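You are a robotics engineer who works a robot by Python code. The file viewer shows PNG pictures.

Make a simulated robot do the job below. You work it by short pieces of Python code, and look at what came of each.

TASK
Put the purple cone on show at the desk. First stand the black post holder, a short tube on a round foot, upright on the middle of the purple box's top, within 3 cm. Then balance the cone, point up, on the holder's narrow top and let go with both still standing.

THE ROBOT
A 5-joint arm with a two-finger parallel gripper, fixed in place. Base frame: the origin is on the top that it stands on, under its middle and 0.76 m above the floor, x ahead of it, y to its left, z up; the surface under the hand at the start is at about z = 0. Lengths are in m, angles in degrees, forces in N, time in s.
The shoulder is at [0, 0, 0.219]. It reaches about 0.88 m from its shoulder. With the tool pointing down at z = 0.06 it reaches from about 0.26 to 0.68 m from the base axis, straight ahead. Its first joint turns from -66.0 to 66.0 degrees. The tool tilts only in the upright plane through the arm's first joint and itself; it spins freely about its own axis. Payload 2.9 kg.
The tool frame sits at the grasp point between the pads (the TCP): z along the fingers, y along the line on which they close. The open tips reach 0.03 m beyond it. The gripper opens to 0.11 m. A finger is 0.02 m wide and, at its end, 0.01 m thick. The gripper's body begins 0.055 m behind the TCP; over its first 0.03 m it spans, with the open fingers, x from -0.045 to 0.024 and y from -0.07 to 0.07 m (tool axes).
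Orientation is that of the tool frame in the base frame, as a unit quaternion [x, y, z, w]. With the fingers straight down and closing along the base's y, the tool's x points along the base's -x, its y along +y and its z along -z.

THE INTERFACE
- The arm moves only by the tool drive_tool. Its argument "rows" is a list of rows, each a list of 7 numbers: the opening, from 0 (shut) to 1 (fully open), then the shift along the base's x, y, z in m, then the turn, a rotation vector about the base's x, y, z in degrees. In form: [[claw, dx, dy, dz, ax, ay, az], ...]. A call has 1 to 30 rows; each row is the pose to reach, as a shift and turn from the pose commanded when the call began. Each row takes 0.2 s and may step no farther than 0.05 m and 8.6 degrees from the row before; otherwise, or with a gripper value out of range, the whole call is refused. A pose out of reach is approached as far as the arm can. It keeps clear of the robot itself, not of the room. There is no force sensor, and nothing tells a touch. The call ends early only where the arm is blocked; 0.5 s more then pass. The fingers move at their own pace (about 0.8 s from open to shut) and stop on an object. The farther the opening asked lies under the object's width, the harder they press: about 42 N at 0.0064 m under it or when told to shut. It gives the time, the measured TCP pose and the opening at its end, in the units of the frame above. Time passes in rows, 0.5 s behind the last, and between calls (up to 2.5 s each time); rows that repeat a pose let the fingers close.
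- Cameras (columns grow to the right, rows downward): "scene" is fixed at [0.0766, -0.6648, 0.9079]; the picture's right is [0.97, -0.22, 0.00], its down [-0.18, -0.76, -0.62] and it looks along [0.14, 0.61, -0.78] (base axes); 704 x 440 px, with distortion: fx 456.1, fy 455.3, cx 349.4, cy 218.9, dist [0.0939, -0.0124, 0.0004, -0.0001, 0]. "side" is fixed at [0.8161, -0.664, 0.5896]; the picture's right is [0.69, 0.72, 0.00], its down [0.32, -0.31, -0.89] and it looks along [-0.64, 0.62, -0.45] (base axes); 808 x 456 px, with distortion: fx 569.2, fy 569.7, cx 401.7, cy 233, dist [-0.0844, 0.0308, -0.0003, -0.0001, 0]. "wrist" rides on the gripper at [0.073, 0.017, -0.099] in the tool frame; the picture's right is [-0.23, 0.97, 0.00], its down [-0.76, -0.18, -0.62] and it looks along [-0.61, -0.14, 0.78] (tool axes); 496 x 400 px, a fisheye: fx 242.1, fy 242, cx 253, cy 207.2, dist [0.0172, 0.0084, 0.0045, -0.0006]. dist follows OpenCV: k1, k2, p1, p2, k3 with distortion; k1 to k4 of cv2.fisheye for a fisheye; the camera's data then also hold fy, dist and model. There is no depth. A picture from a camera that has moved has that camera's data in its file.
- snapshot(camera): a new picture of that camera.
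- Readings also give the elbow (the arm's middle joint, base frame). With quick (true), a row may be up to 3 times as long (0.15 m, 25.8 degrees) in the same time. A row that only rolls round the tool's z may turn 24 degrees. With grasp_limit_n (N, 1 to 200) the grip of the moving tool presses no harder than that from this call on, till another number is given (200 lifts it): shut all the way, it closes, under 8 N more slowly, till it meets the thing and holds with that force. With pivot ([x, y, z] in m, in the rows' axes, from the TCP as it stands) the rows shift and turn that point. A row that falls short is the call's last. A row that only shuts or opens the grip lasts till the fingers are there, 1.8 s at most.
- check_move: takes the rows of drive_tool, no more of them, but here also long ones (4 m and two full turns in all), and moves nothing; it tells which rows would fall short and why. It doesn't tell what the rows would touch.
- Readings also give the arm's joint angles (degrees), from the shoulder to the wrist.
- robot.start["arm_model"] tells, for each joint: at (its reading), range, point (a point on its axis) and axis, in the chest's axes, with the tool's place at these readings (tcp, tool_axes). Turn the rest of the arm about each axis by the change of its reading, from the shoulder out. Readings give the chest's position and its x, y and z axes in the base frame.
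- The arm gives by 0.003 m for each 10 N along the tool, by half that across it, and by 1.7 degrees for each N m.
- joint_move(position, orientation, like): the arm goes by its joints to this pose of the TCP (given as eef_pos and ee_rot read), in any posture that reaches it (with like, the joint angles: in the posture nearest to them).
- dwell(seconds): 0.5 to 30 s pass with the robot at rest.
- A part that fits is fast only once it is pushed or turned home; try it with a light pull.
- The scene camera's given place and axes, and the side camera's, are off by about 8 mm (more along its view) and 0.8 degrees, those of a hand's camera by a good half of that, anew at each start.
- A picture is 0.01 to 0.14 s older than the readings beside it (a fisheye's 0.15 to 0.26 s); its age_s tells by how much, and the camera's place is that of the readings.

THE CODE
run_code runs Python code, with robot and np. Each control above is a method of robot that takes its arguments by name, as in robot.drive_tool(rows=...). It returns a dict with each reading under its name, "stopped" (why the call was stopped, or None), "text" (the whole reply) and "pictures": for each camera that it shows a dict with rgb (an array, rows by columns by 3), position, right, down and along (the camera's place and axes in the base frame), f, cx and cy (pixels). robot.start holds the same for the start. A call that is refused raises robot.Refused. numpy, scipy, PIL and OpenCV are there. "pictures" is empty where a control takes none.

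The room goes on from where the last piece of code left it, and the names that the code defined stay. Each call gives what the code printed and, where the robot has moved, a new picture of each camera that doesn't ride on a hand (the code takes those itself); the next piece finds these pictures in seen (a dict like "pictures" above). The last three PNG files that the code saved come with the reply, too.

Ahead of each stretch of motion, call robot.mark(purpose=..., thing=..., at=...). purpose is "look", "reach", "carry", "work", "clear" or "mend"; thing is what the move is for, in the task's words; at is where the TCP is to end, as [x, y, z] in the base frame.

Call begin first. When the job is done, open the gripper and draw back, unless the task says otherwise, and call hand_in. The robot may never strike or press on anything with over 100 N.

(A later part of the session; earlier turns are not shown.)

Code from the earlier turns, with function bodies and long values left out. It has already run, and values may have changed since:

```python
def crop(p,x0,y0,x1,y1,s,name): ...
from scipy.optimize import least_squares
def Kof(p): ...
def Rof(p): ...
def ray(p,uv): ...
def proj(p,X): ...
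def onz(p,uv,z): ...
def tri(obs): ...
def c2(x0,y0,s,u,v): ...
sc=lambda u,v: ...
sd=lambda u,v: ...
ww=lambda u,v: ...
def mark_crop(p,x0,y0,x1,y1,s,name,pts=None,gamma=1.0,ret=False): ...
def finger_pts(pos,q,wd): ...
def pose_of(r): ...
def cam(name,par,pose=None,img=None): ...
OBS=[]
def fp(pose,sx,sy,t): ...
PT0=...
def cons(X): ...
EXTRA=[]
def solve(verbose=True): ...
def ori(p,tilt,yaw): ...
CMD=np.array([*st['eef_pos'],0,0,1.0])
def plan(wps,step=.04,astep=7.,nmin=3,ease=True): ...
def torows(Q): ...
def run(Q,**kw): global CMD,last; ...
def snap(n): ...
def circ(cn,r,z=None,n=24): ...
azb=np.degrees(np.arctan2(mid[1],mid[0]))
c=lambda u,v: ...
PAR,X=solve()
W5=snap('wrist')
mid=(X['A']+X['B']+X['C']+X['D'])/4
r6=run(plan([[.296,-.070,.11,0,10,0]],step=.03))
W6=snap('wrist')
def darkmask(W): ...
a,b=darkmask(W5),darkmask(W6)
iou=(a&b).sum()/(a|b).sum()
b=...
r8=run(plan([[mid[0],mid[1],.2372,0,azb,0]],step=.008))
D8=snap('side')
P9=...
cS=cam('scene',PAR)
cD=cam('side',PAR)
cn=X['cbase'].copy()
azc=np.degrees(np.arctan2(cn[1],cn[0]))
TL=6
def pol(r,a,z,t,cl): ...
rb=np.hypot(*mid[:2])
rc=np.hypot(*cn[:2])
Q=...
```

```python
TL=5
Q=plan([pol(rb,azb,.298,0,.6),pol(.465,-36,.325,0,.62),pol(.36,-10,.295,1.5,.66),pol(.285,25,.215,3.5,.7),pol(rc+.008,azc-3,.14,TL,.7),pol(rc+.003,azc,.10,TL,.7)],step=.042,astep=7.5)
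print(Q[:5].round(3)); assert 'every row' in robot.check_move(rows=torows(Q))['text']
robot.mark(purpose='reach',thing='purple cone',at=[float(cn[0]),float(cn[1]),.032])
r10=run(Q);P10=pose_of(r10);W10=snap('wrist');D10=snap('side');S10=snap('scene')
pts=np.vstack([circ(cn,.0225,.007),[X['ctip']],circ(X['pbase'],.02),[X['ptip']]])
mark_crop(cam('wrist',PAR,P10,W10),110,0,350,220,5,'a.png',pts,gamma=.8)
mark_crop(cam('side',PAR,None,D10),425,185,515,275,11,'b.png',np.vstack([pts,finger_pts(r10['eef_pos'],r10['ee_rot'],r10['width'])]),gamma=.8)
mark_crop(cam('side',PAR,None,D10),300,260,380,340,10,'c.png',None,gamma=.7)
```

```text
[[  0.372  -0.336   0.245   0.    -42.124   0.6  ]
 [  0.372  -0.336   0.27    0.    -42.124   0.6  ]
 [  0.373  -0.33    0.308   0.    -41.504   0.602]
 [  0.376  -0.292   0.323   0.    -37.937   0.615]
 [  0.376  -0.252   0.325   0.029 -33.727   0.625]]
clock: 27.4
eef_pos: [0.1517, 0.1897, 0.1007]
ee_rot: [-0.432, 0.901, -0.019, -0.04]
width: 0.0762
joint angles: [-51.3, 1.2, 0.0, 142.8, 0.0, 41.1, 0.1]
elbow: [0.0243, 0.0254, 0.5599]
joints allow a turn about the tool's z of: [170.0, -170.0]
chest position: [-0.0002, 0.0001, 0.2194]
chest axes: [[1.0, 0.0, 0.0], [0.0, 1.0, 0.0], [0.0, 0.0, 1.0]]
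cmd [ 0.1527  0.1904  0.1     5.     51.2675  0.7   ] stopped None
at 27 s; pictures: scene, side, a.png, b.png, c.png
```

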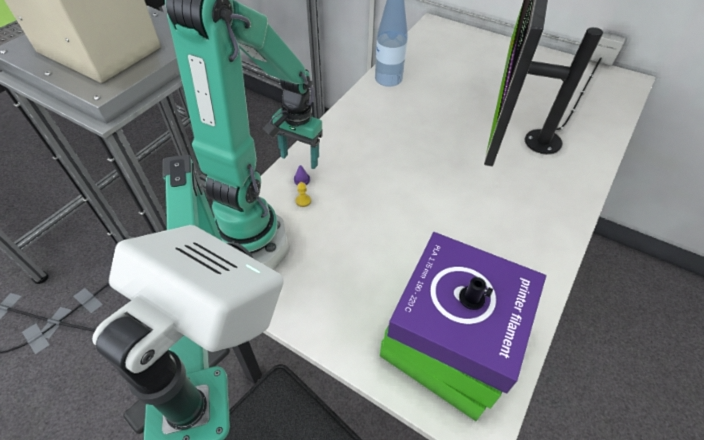

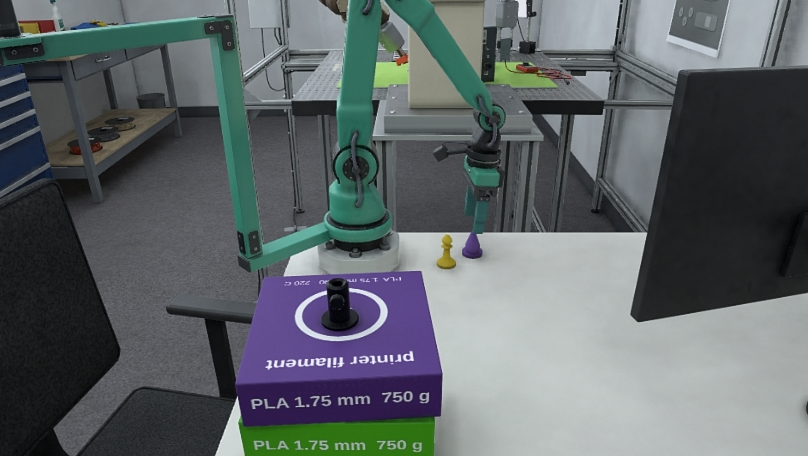

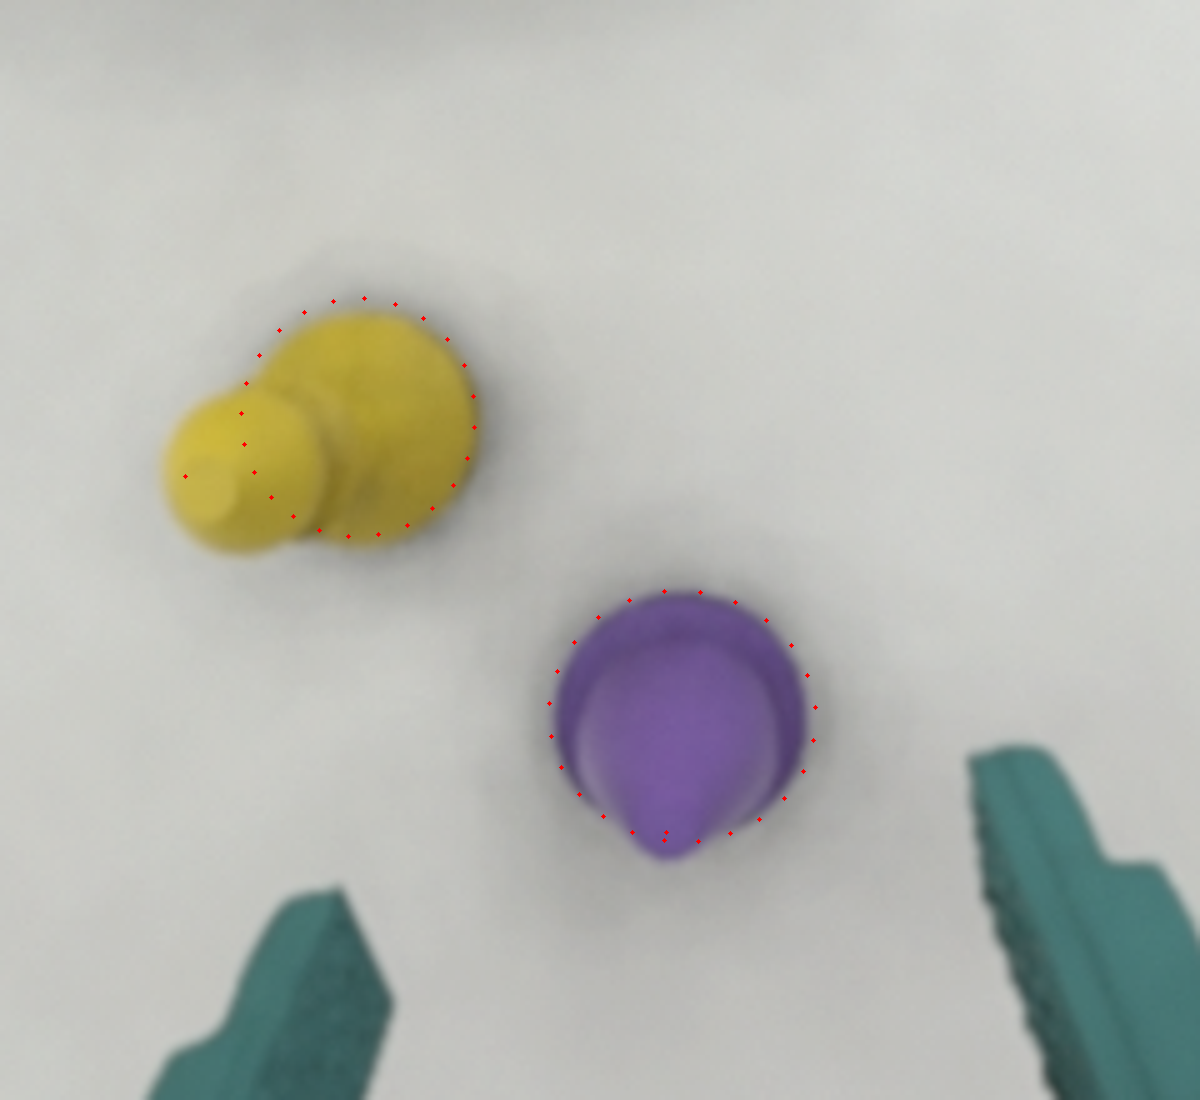

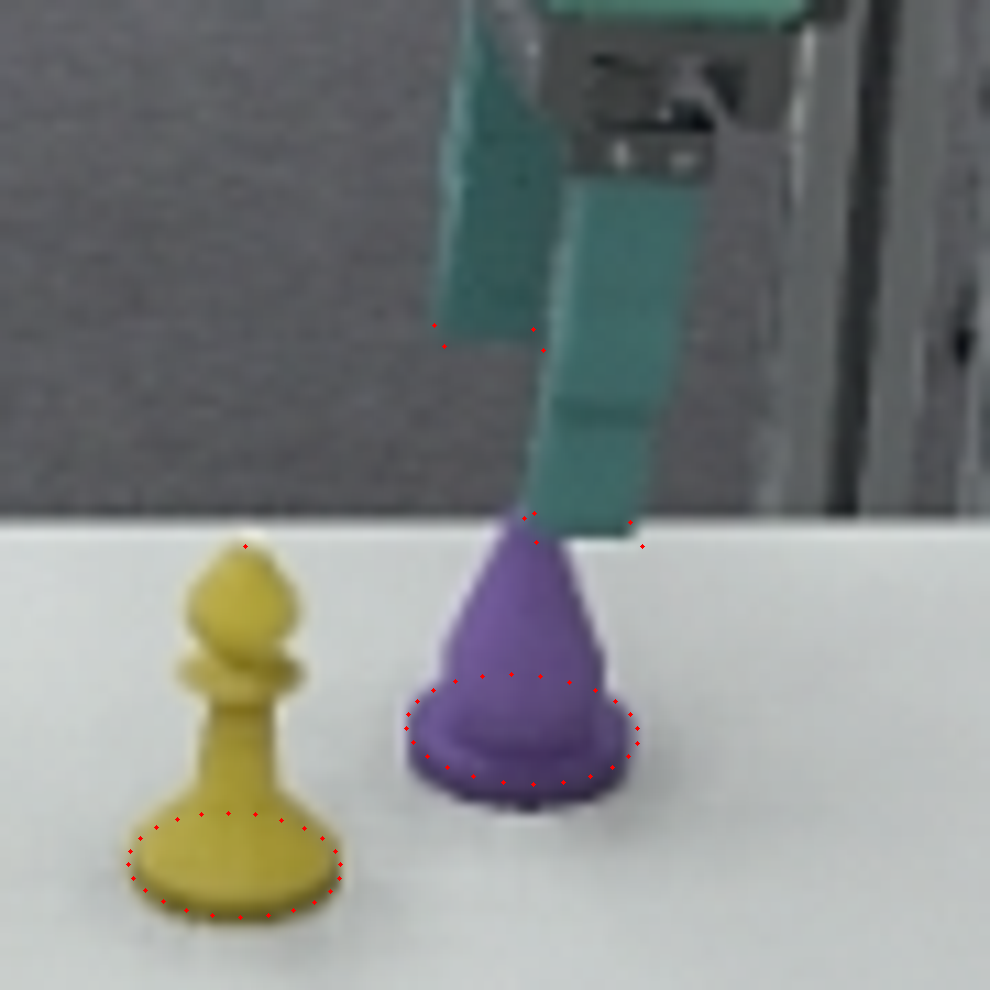

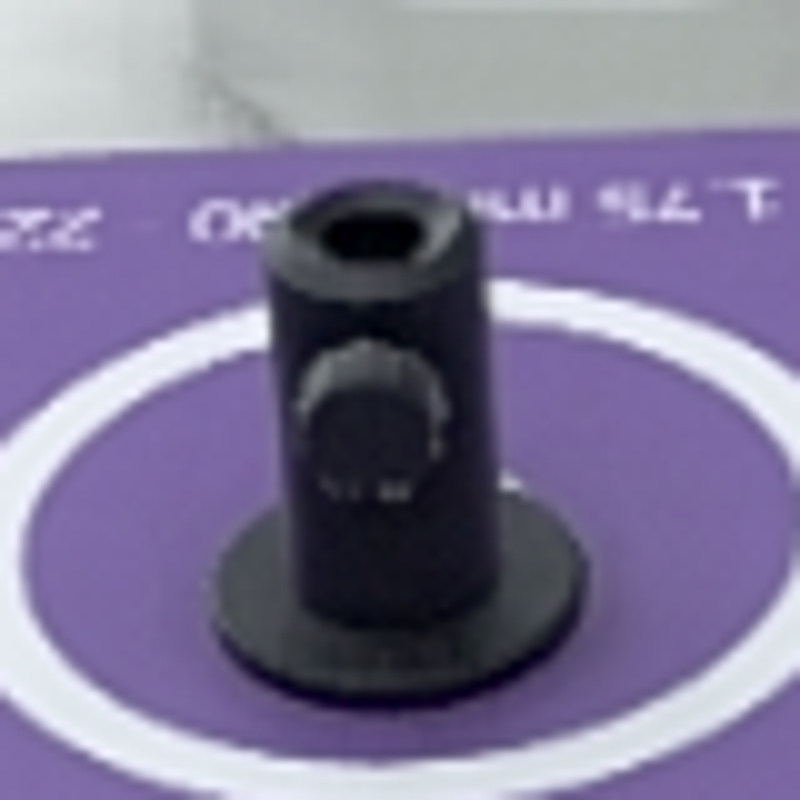

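```python
robot.mark(purpose='reach',thing='purple cone',at=[.1527,.1904,.0316])
r11=run(plan([pol(rc+.003,azc,.0316,TL,.56)],step=.025));P11=pose_of(r11);W11=snap('wrist');D11=snap('side')
pts=np.vstack([circ(cn,.0215,.007),[X['ctip']]])
mark_crop(cam('wrist',PAR,P11,W11),130,80,380,300,5,'a.png',pts,gamma=.8)
mark_crop(cam('side',PAR,None,D11),440,205,505,275,14,'b.png',finger_pts(r11['eef_pos'],r11['ee_rot'],r11['width']),gamma=.8)
print(finger_pts(r11['eef_pos'],r11['ee_rot'],r11['width']).round(4))
```

```text
clock: 28.9
eef_pos: [0.1528, 0.1888, 0.0308]
ee_rot: [-0.432, 0.901, -0.019, -0.041]
width: 0.0622
joint angles: [-51.1, 14.9, 0.0, 144.7, 0.0, 25.6, -0.1]
elbow: [0.0734, 0.0891, 0.5383]
joints allow a turn about the tool's z of: [170.0, -170.0]
chest position: [-0.0002, 0.0001, 0.2194]
chest axes: [[1.0, 0.0, 0.0], [0.0, 1.0, 0.0], [0.0, 0.0, 1.0]]
cmd [ 0.1527  0.1904  0.0316  5.     51.2675  0.56  ] stopped None
[[ 0.1816  0.175  -0.    ]
 [ 0.1894  0.1687 -0.    ]
 [ 0.1331  0.214   0.0001]
 [ 0.1253  0.2202  0.0001]
 [ 0.1691  0.1595  0.0018]
 [ 0.1769  0.1532  0.0018]
 [ 0.1206  0.1984  0.0019]
 [ 0.1128  0.2047  0.0019]]
at 29 s; pictures: scene, side, a.png, b.png
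```

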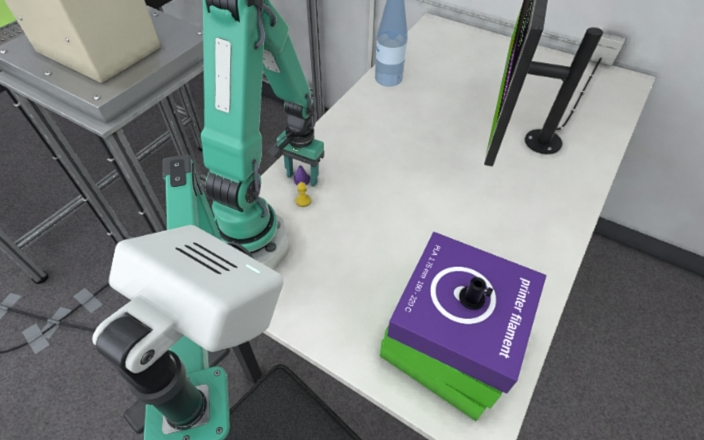

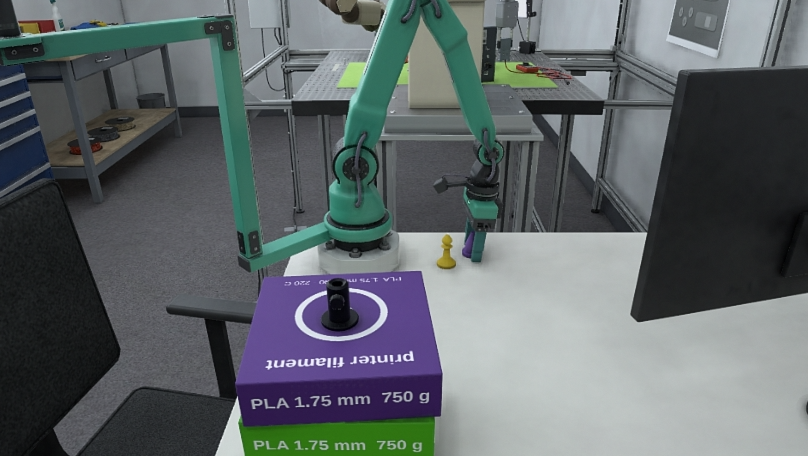

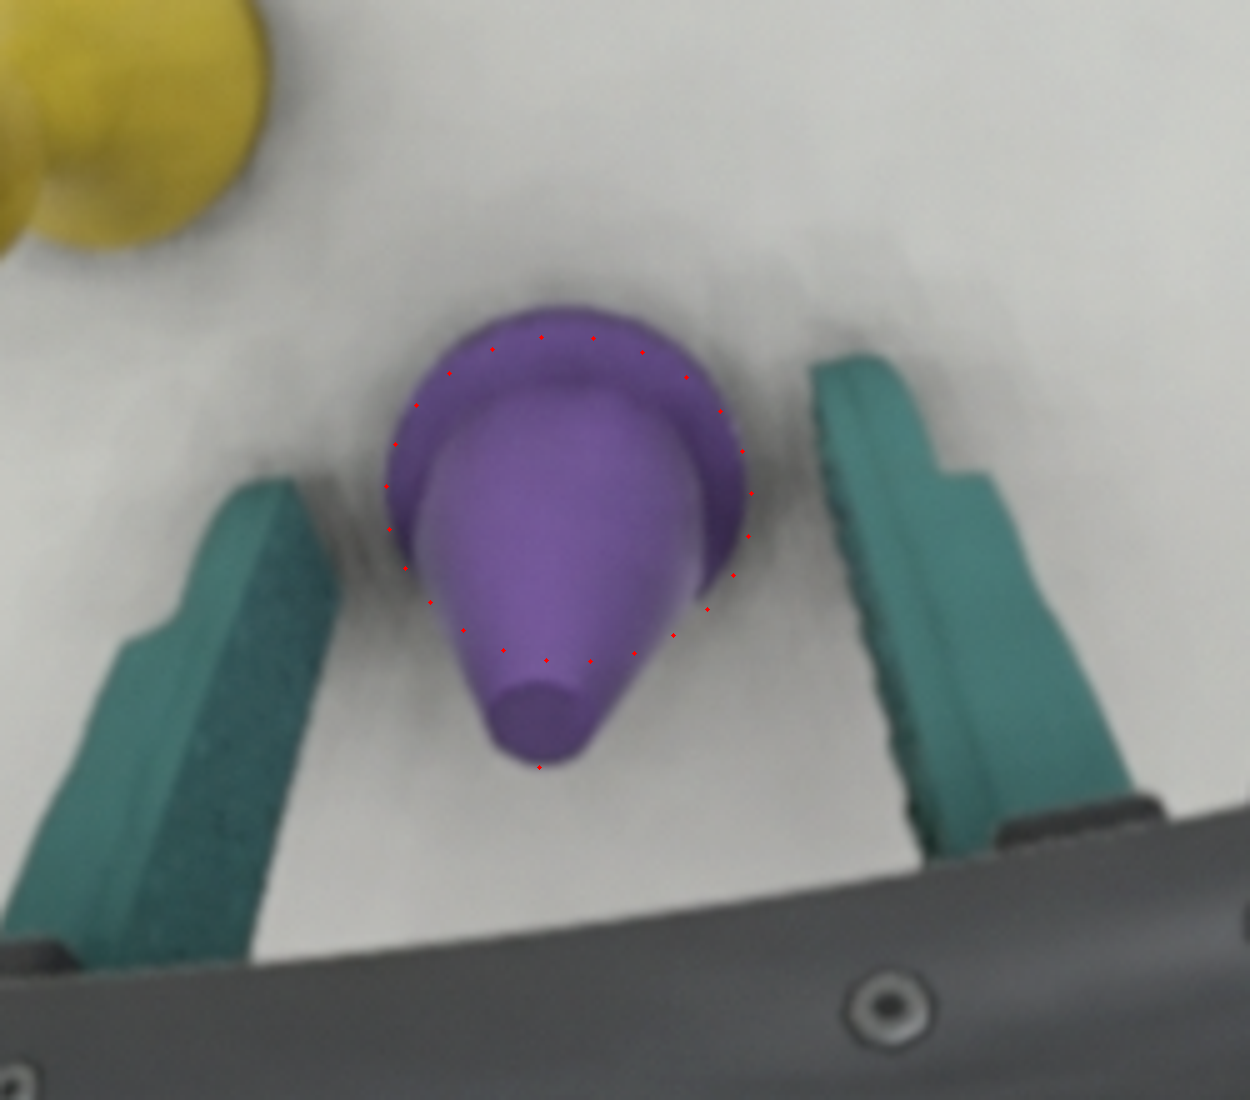

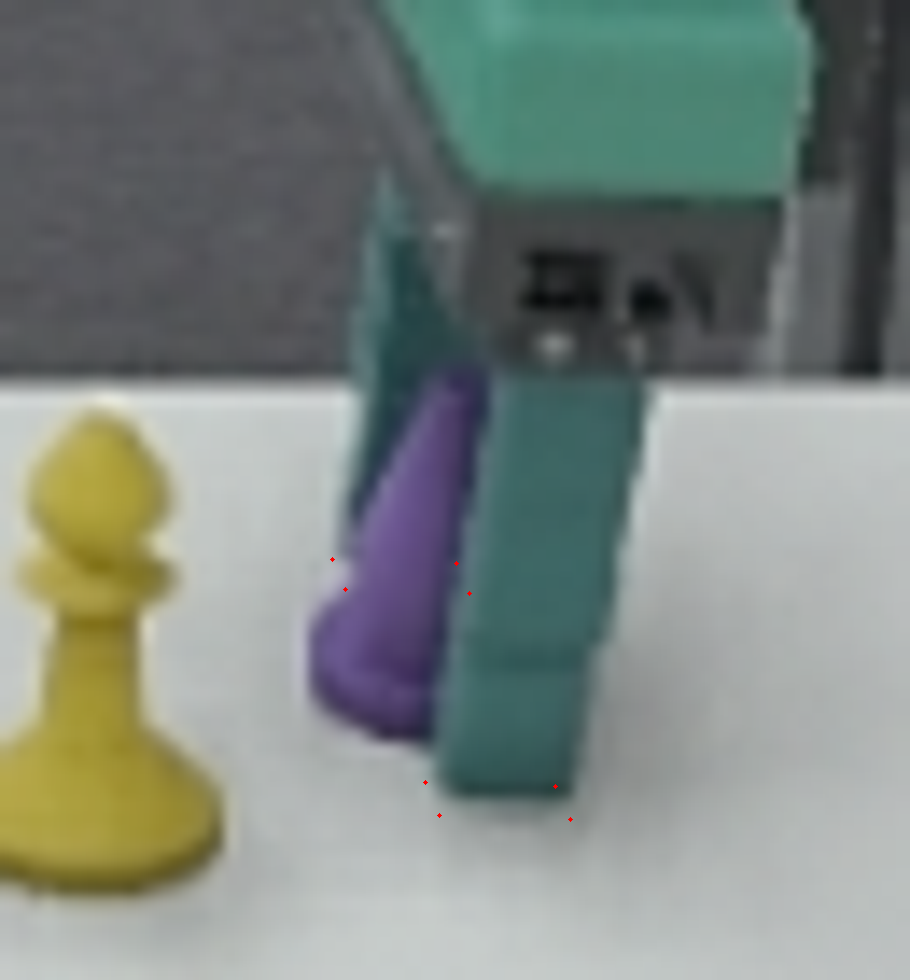

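```python
r12=run(np.array([[*CMD[:5],0]]));P12=pose_of(r12);W12=snap('wrist');D12=snap('side')
mark_crop(cam('wrist',PAR,P12,W12),130,80,380,300,5,'a.png',pts,gamma=.8)
mark_crop(cam('side',PAR,None,D12),440,205,505,275,14,'b.png',None,gamma=.8)
```

```text
clock: 29.9
eef_pos: [0.1529, 0.1888, 0.0306]
ee_rot: [-0.432, 0.901, -0.019, -0.041]
width: 0.0421
joint angles: [-51.1, 14.9, 0.0, 144.7, 0.0, 25.5, -0.1]
elbow: [0.0734, 0.0891, 0.5383]
joints allow a turn about the tool's z of: [170.0, -170.0]
chest position: [-0.0002, 0.0001, 0.2194]
chest axes: [[1.0, 0.0, 0.0], [0.0, 1.0, 0.0], [0.0, 0.0, 1.0]]
cmd [ 0.1527  0.1904  0.0316  5.     51.2675  0.    ] stopped None
at 30 s; pictures: scene, side, a.png, b.png
```

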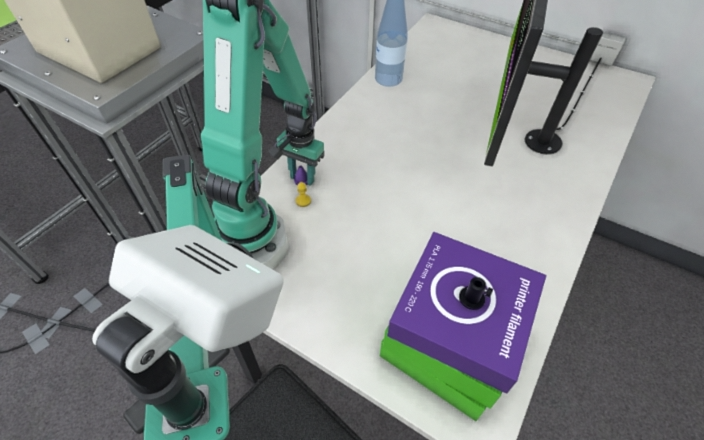

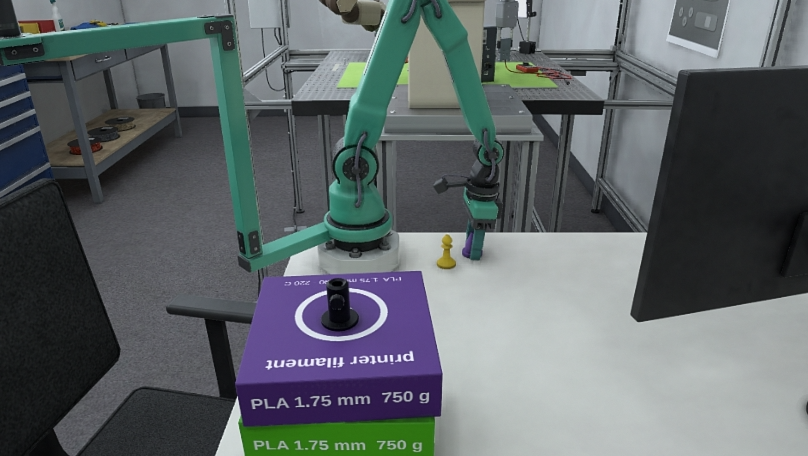

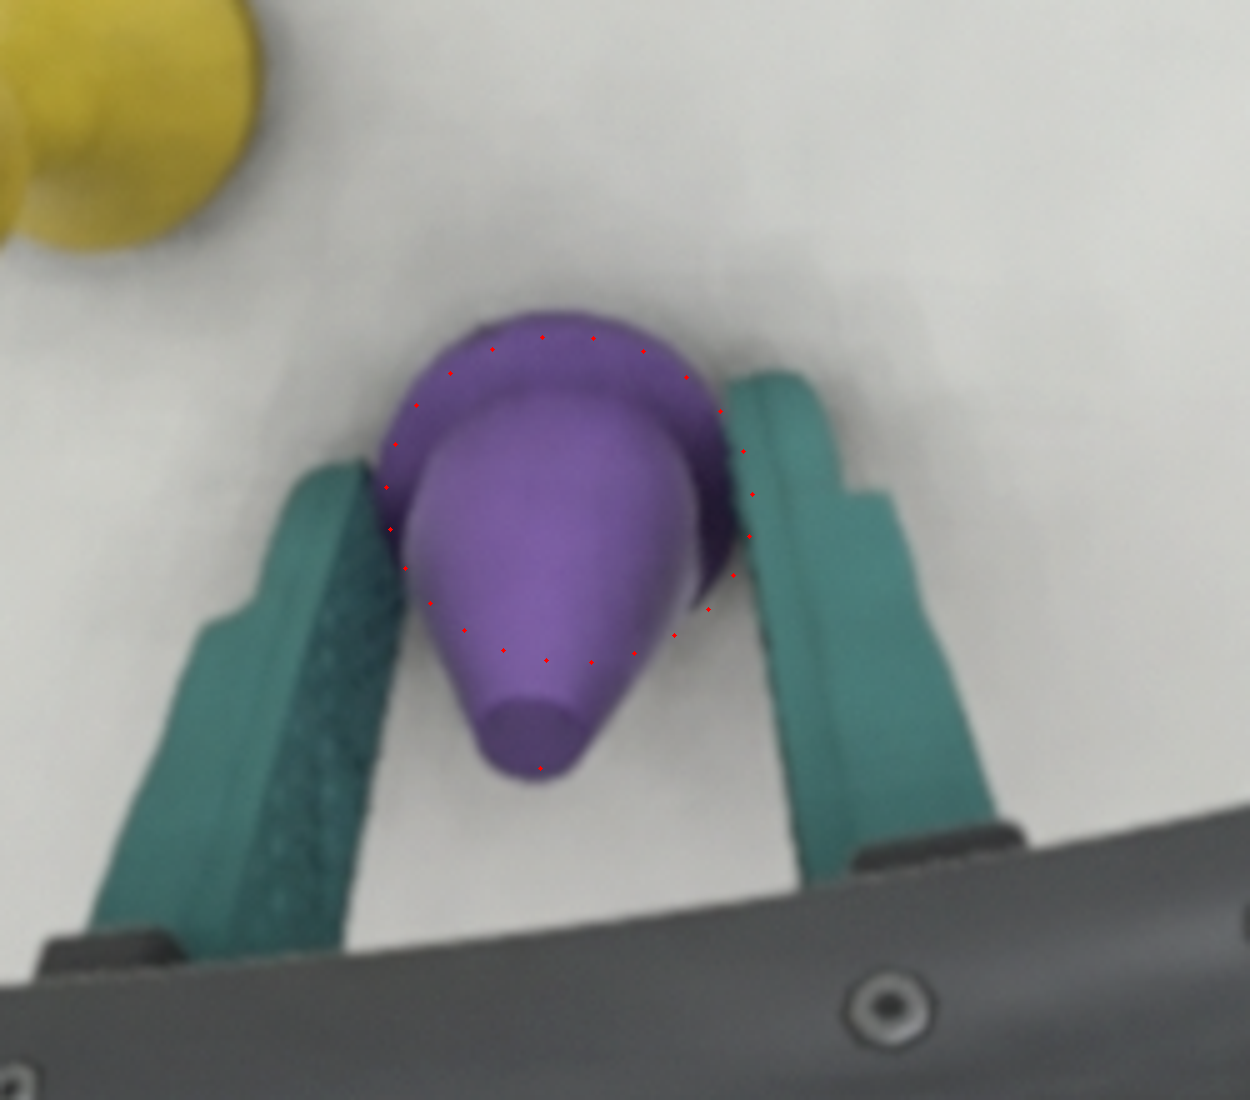

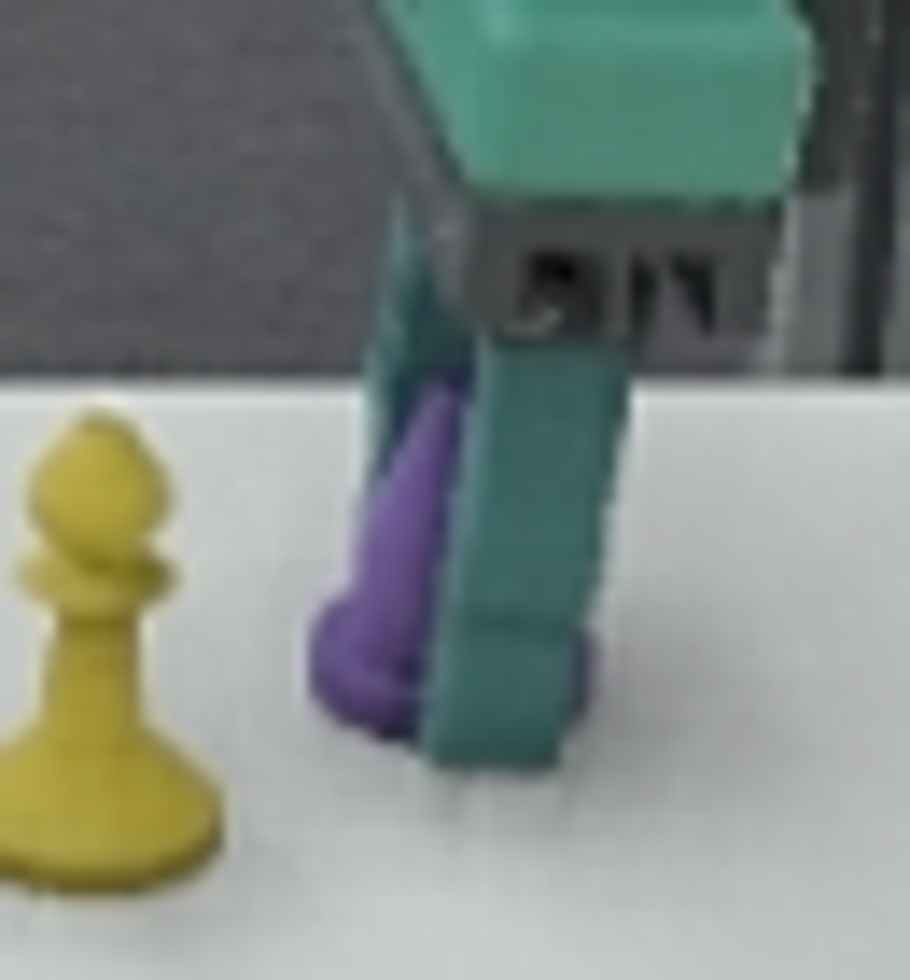

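```python
robot.mark(purpose='carry',thing='purple cone',at=[.374,-.340,.28])
r13=run(plan([pol(rc+.012,azc,.115,TL,0)],step=.028));P13=pose_of(r13);W13=snap('wrist');D13=snap('side');S13=snap('scene')
def pm(W):
    g=W['rgb'][120:255,190:295].astype(int); return (g[...,2]-g[...,1]>18)&(g[...,0]>g[...,1])
a,b=pm(W12),pm(W13);print('iou',(a&b).sum()/(a|b).sum())
mark_crop(W13,130,80,380,300,5,'a.png',None,gamma=.8)
mark_crop(D13,450,170,515,240,14,'b.png',None,gamma=.8)
mark_crop(S13,445,262,505,322,14,'c.png',None,gamma=.6)
```

```text
clock: 31.6
eef_pos: [0.1585, 0.1969, 0.1129]
ee_rot: [-0.431, 0.901, -0.02, -0.041]
width: 0.0421
joint angles: [-51.1, 0.5, 0.0, 140.1, 0.0, 44.5, -0.1]
elbow: [0.0192, 0.0248, 0.5567]
joints allow a turn about the tool's z of: [170.0, -170.0]
chest position: [-0.0002, 0.0001, 0.2194]
chest axes: [[1.0, 0.0, 0.0], [0.0, 1.0, 0.0], [0.0, 0.0, 1.0]]
cmd [ 0.1583  0.1974  0.115   5.     51.2675  0.    ] stopped None
iou 0.9748536743984392
at 32 s; pictures: scene, side, a.png, b.png, c.png
```

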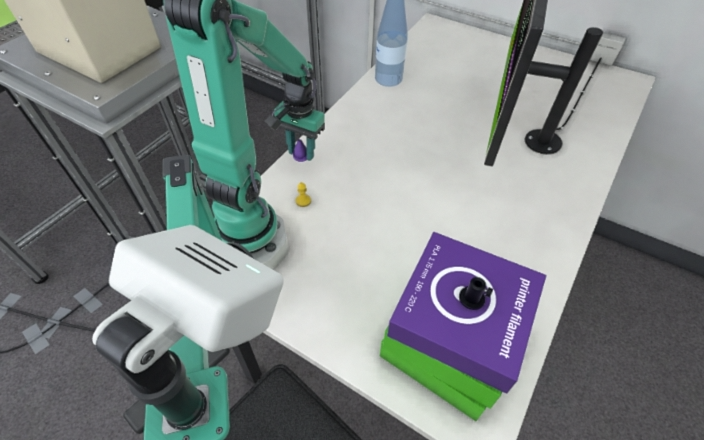

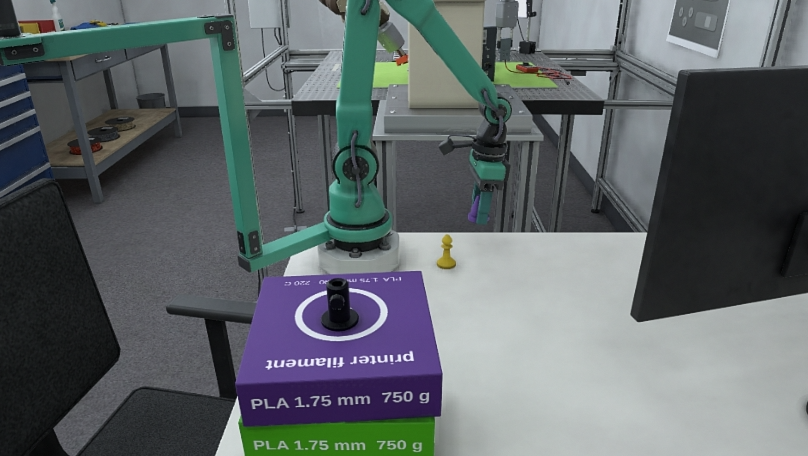

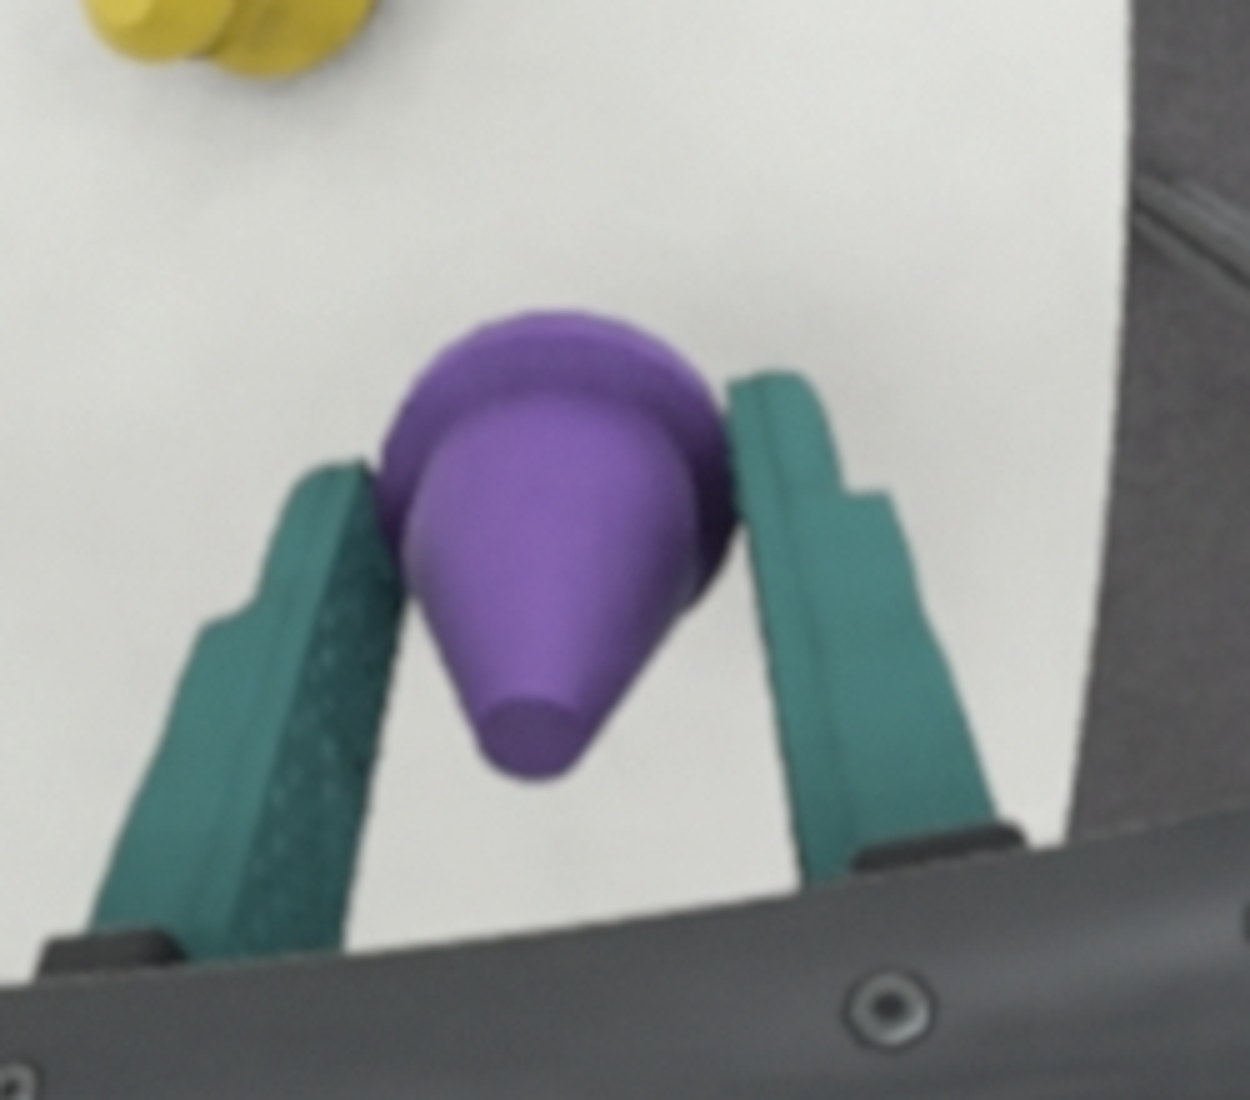

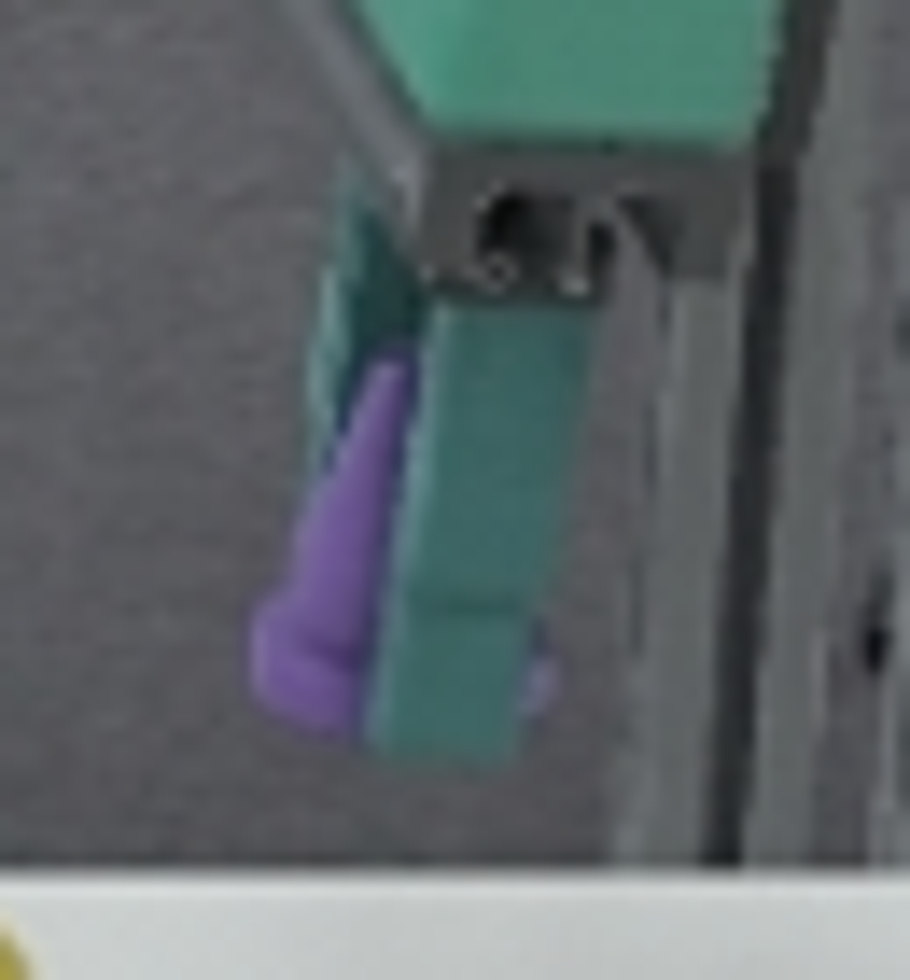

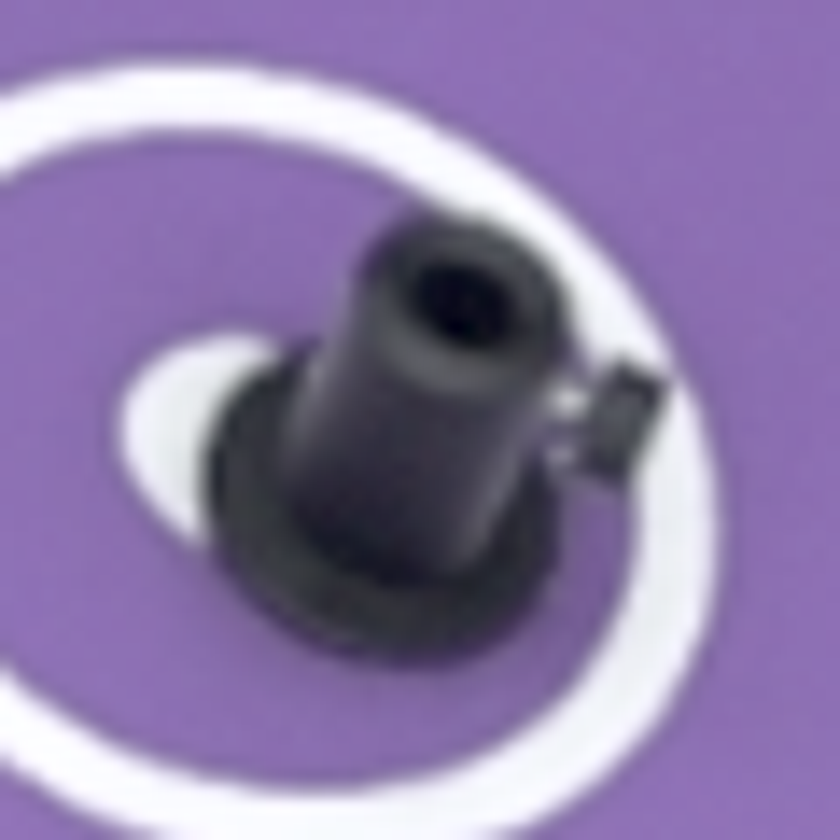

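```python
OBS.append(('scene',None,'htop3',c2(445,262,14,464,303),.4));OBS.append(('scene',None,'hfoot3',c2(445,262,14,380,505),.6))
OBS.append(('side',None,'htop3',c2(300,260,10,374,238),.4));OBS.append(('side',None,'hfoot3',c2(300,260,10,401,594),.5))
OBS.append(('wrist',P9,'htop3',c2(130,80,4,440,583),.7));OBS.append(('wrist',P9,'hfoot3',c2(130,80,4,452,368),.8))
PT0.update(htop3=[.372,-.338,.249],hfoot3=[.372,-.338,.201])
EXTRA.append(lambda X:np.r_[(X['htop3']-X['hfoot3'])[:2]/.0003,(X['htop3'][2]-X['dot'][2]-X['htop'][2])/.0005,(X['hfoot3'][2]-X['dot'][2]-X['hfoot'][2])/.0005])
PAR,X=solve(False);print({k:X[k].round(4) for k in('htop3','hfoot3','dot','htop')})
# cone in the tool frame
cw=cam('wrist',PAR,P12)
top=c2(130,80,5,532,738)
for z in(.048,.05,.052): print('tip centre if z',z,onz(cw,top,z).round(4))
edge=[c2(130,80,5,*uv) for uv in[(555,311),(470,338),(400,415),(640,328),(700,385)]]
E=np.array([onz(cw,e,.0005) for e in edge]);f=least_squares(lambda c:np.linalg.norm(E[:,:2]-c,axis=1)-.0213,cn[:2]);print('base centre',f.x.round(4),f.fun.round(4))
cb_t=P12[1].T@(np.r_[f.x,0]-P12[0]);print('cone base in tool',cb_t.round(4))
ht=X['htop3'].copy();azh=np.degrees(np.arctan2(ht[1],ht[0]))
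tcp=ht-ori(ht,TL,azh).as_matrix()@cb_t;print('tcp for placing',tcp.round(4))
```

```text
{'htop3': array([ 0.3727, -0.3387,  0.2488]), 'hfoot3': array([ 0.3726, -0.3386,  0.2002]), 'dot': array([ 0.3619, -0.3279,  0.1985]), 'htop': array([ 0.3297, -0.0319,  0.0503])}
tip centre if z 0.048 [0.1525 0.1879 0.048 ]
tip centre if z 0.05 [0.1512 0.1871 0.05  ]
tip centre if z 0.052 [0.1498 0.1863 0.052 ]
base centre [0.151  0.1868] [ 0.0003 -0.0002 -0.0002  0.0004 -0.0006]
cone base in tool [-0.      0.0002  0.0307]
tcp for placing [ 0.3745 -0.3406  0.2794]
at 32 s; pictures: none, as the robot has not moved
```

```python
rt=np.hypot(*tcp[:2])
robot.mark(purpose='carry',thing='purple cone',at=[float(v) for v in tcp])
Q=plan([pol(.272,44,.175,TL,0),pol(.31,20,.255,TL,0),pol(.39,-12,.315,TL,0),pol(.48,-36,.325,TL,0),pol(rt,azh+.15,.293,TL,0)],step=.035,astep=6.5)
print(Q.round(3)); assert len(Q)<=30 and 'every row' in robot.check_move(rows=torows(Q))['text']
r14=run(Q);P14=pose_of(r14);W14=snap('wrist');D14=snap('side');S14=snap('scene')
cb=P14[0]+P14[1]@cb_t;print('cone base',cb.round(4),'holder top',ht.round(4),(cb-ht).round(4))
pts=np.vstack([circ(cb,.0213),circ(ht,.012)])
mark_crop(cam('wrist',PAR,P14,W14),130,80,380,300,5,'a.png',None,gamma=.8)
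mark_crop(cam('side',PAR,None,D14),290,220,390,340,9,'b.png',pts,gamma=.7)
mark_crop(cam('scene',PAR,None,S14),445,252,515,322,13,'c.png',pts,gamma=.7)
```

```text
[[  0.162   0.197   0.121   5.     50.712   0.   ]
 [  0.171   0.196   0.139   5.     48.893   0.   ]
 [  0.19    0.191   0.168   5.     45.182   0.   ]
 [  0.212   0.181   0.193   5.     40.338   0.   ]
 [  0.235   0.165   0.213   5.     34.977   0.   ]
 [  0.257   0.145   0.23    5.     29.433   0.   ]
 [  0.278   0.122   0.246   5.     23.779   0.   ]
 [  0.298   0.097   0.26    5.     18.043   0.   ]
 [  0.317   0.071   0.272   5.     12.669   0.   ]
 [  0.334   0.044   0.284   5.      7.594   0.   ]
 [  0.351   0.015   0.294   5.      2.67    0.   ]
 [  0.365  -0.015   0.303   5.     -2.198   0.   ]
 [  0.376  -0.047   0.31    5.     -7.075   0.   ]
 [  0.381  -0.081   0.315   5.    -11.974   0.   ]
 [  0.384  -0.115   0.318   5.    -16.634   0.   ]
 [  0.385  -0.15    0.32    5.    -20.949   0.   ]
 [  0.387  -0.184   0.322   5.    -25.035   0.   ]
 [  0.388  -0.219   0.324   5.    -28.971   0.   ]
 [  0.388  -0.253   0.325   5.    -32.822   0.   ]
 [  0.388  -0.288   0.324   5.    -36.651   0.   ]
 [  0.382  -0.318   0.309   5.    -39.9     0.   ]
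 [  0.377  -0.334   0.297   5.    -41.563   0.   ]
 [  0.376  -0.339   0.293   5.    -42.113   0.   ]]
clock: 36.7
eef_pos: [0.3764, -0.34, 0.2932]
ee_rot: [0.357, 0.933, 0.016, -0.04]
width: 0.0421
joint angles: [42.0, 27.6, 0.0, 69.5, 0.0, 87.9, -0.1]
elbow: [0.1357, -0.1249, 0.5073]
joints allow a turn about the tool's z of: [170.0, -170.0]
chest position: [-0.0002, 0.0001, 0.2194]
chest axes: [[1.0, 0.0, 0.0], [0.0, 1.0, 0.0], [0.0, 0.0, 1.0]]
cmd [  0.3755  -0.3395   0.293    5.     -42.1133   0.    ] stopped None
cone base [ 0.3746 -0.3381  0.2626] holder top [ 0.3727 -0.3387  0.2488] [0.0019 0.0006 0.0138]
at 37 s; pictures: scene, side, a.png, b.png, c.png
```

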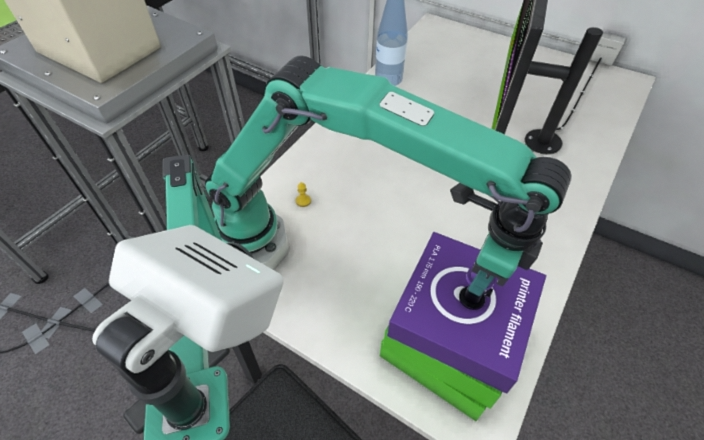

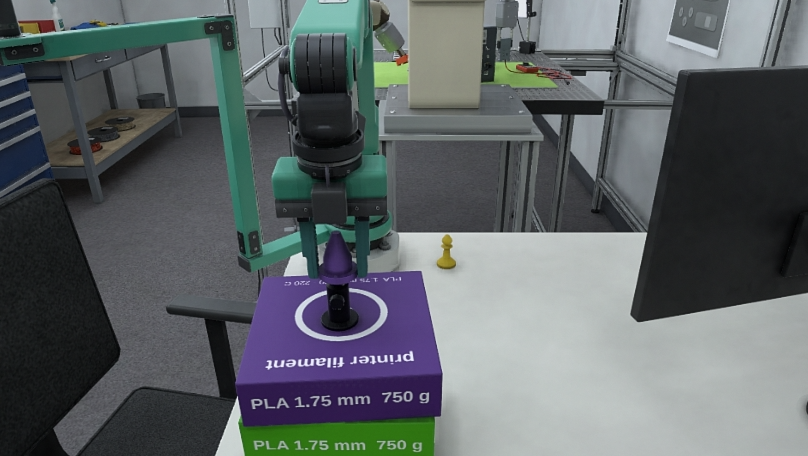

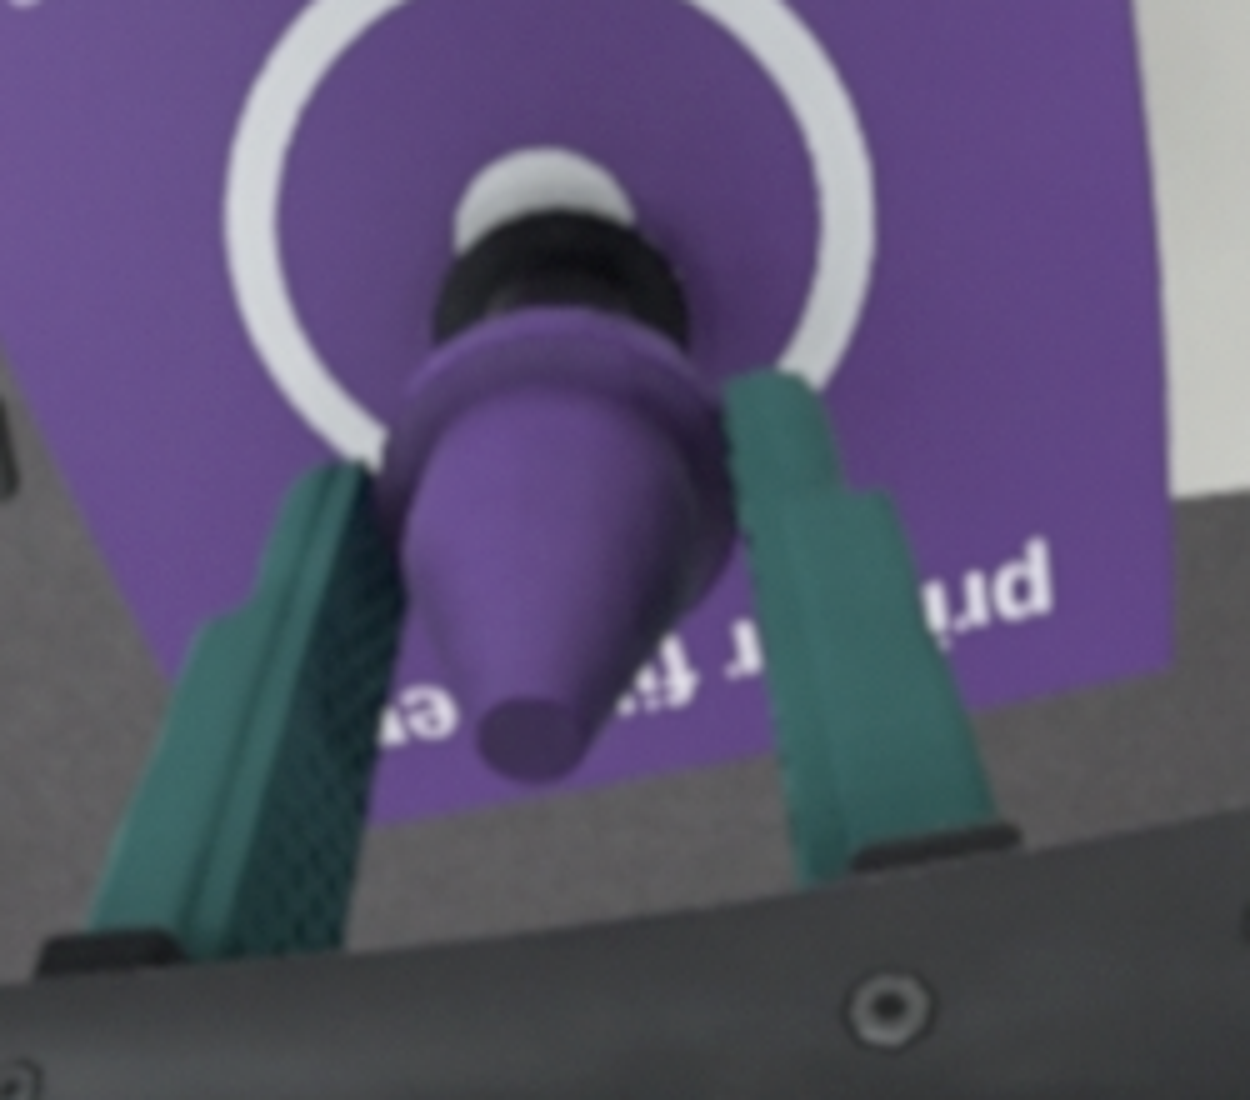

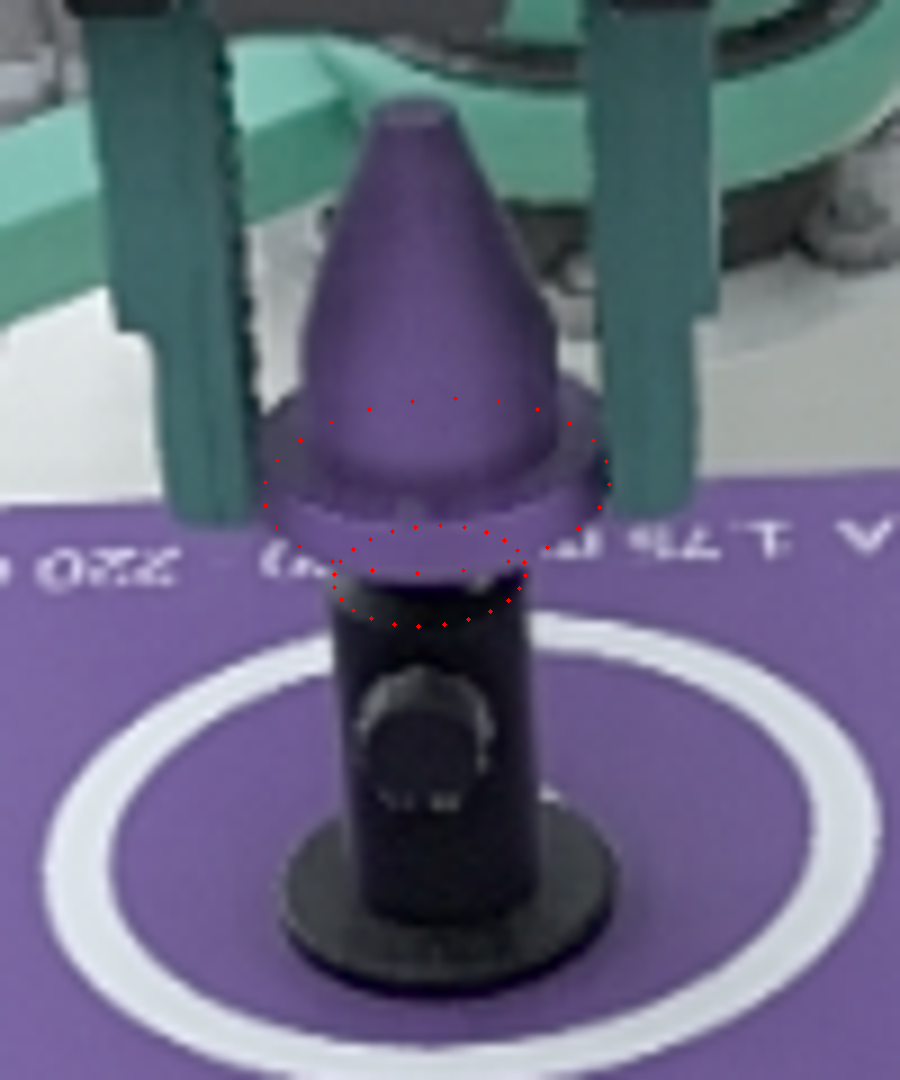

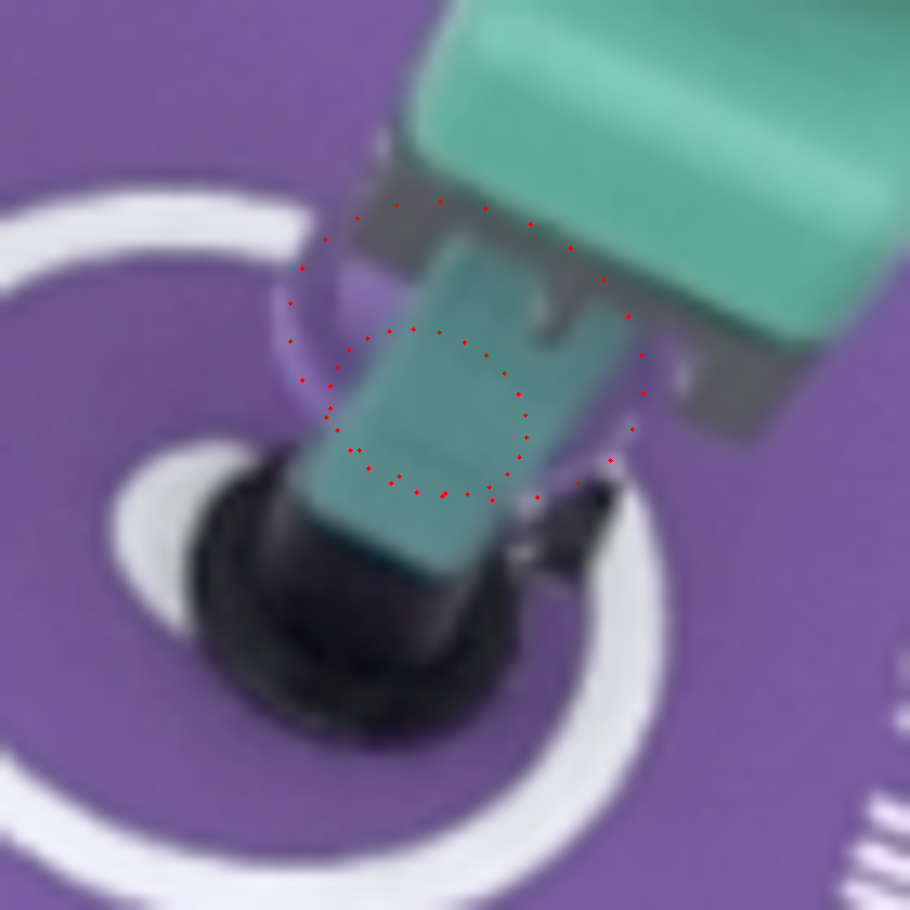

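```python
robot.mark(purpose='carry',thing='purple cone',at=[.3747,-.3405,.2793])
r15=run(plan([[.3747,-.3405,.2793,TL,azh,0]],step=.005));P15=pose_of(r15);W15=snap('wrist');D15=snap('side');S15=snap('scene')
cb=P15[0]+P15[1]@cb_t;print('cone base',cb.round(4),(cb-ht).round(4))
pts=np.vstack([circ(cb,.0213),circ(ht,.012)])
mark_crop(cam('wrist',PAR,P15,W15),130,80,380,300,5,'a.png',None,gamma=.8)
mark_crop(cam('side',PAR,None,D15),290,220,390,340,9,'b.png',pts,gamma=.7)
mark_crop(cam('scene',PAR,None,S15),445,252,515,322,13,'c.png',pts,gamma=.7)
```

```text
clock: 38.0
eef_pos: [0.3749, -0.3408, 0.2823]
ee_rot: [0.362, 0.931, 0.016, -0.041]
width: 0.0421
joint angles: [42.3, 27.7, 0.0, 71.4, 0.0, 85.9, 0.1]
elbow: [0.136, -0.1243, 0.5059]
joints allow a turn about the tool's z of: [170.0, -170.0]
chest position: [-0.0002, 0.0001, 0.2194]
chest axes: [[1.0, 0.0, 0.0], [0.0, 1.0, 0.0], [0.0, 0.0, 1.0]]
cmd [  0.3747  -0.3405   0.2793   5.     -42.2633   0.    ] stopped None
cone base [ 0.373  -0.3388  0.2517] [ 0.0004 -0.0002  0.0029]
at 38 s; pictures: scene, side, a.png, b.png, c.png
```

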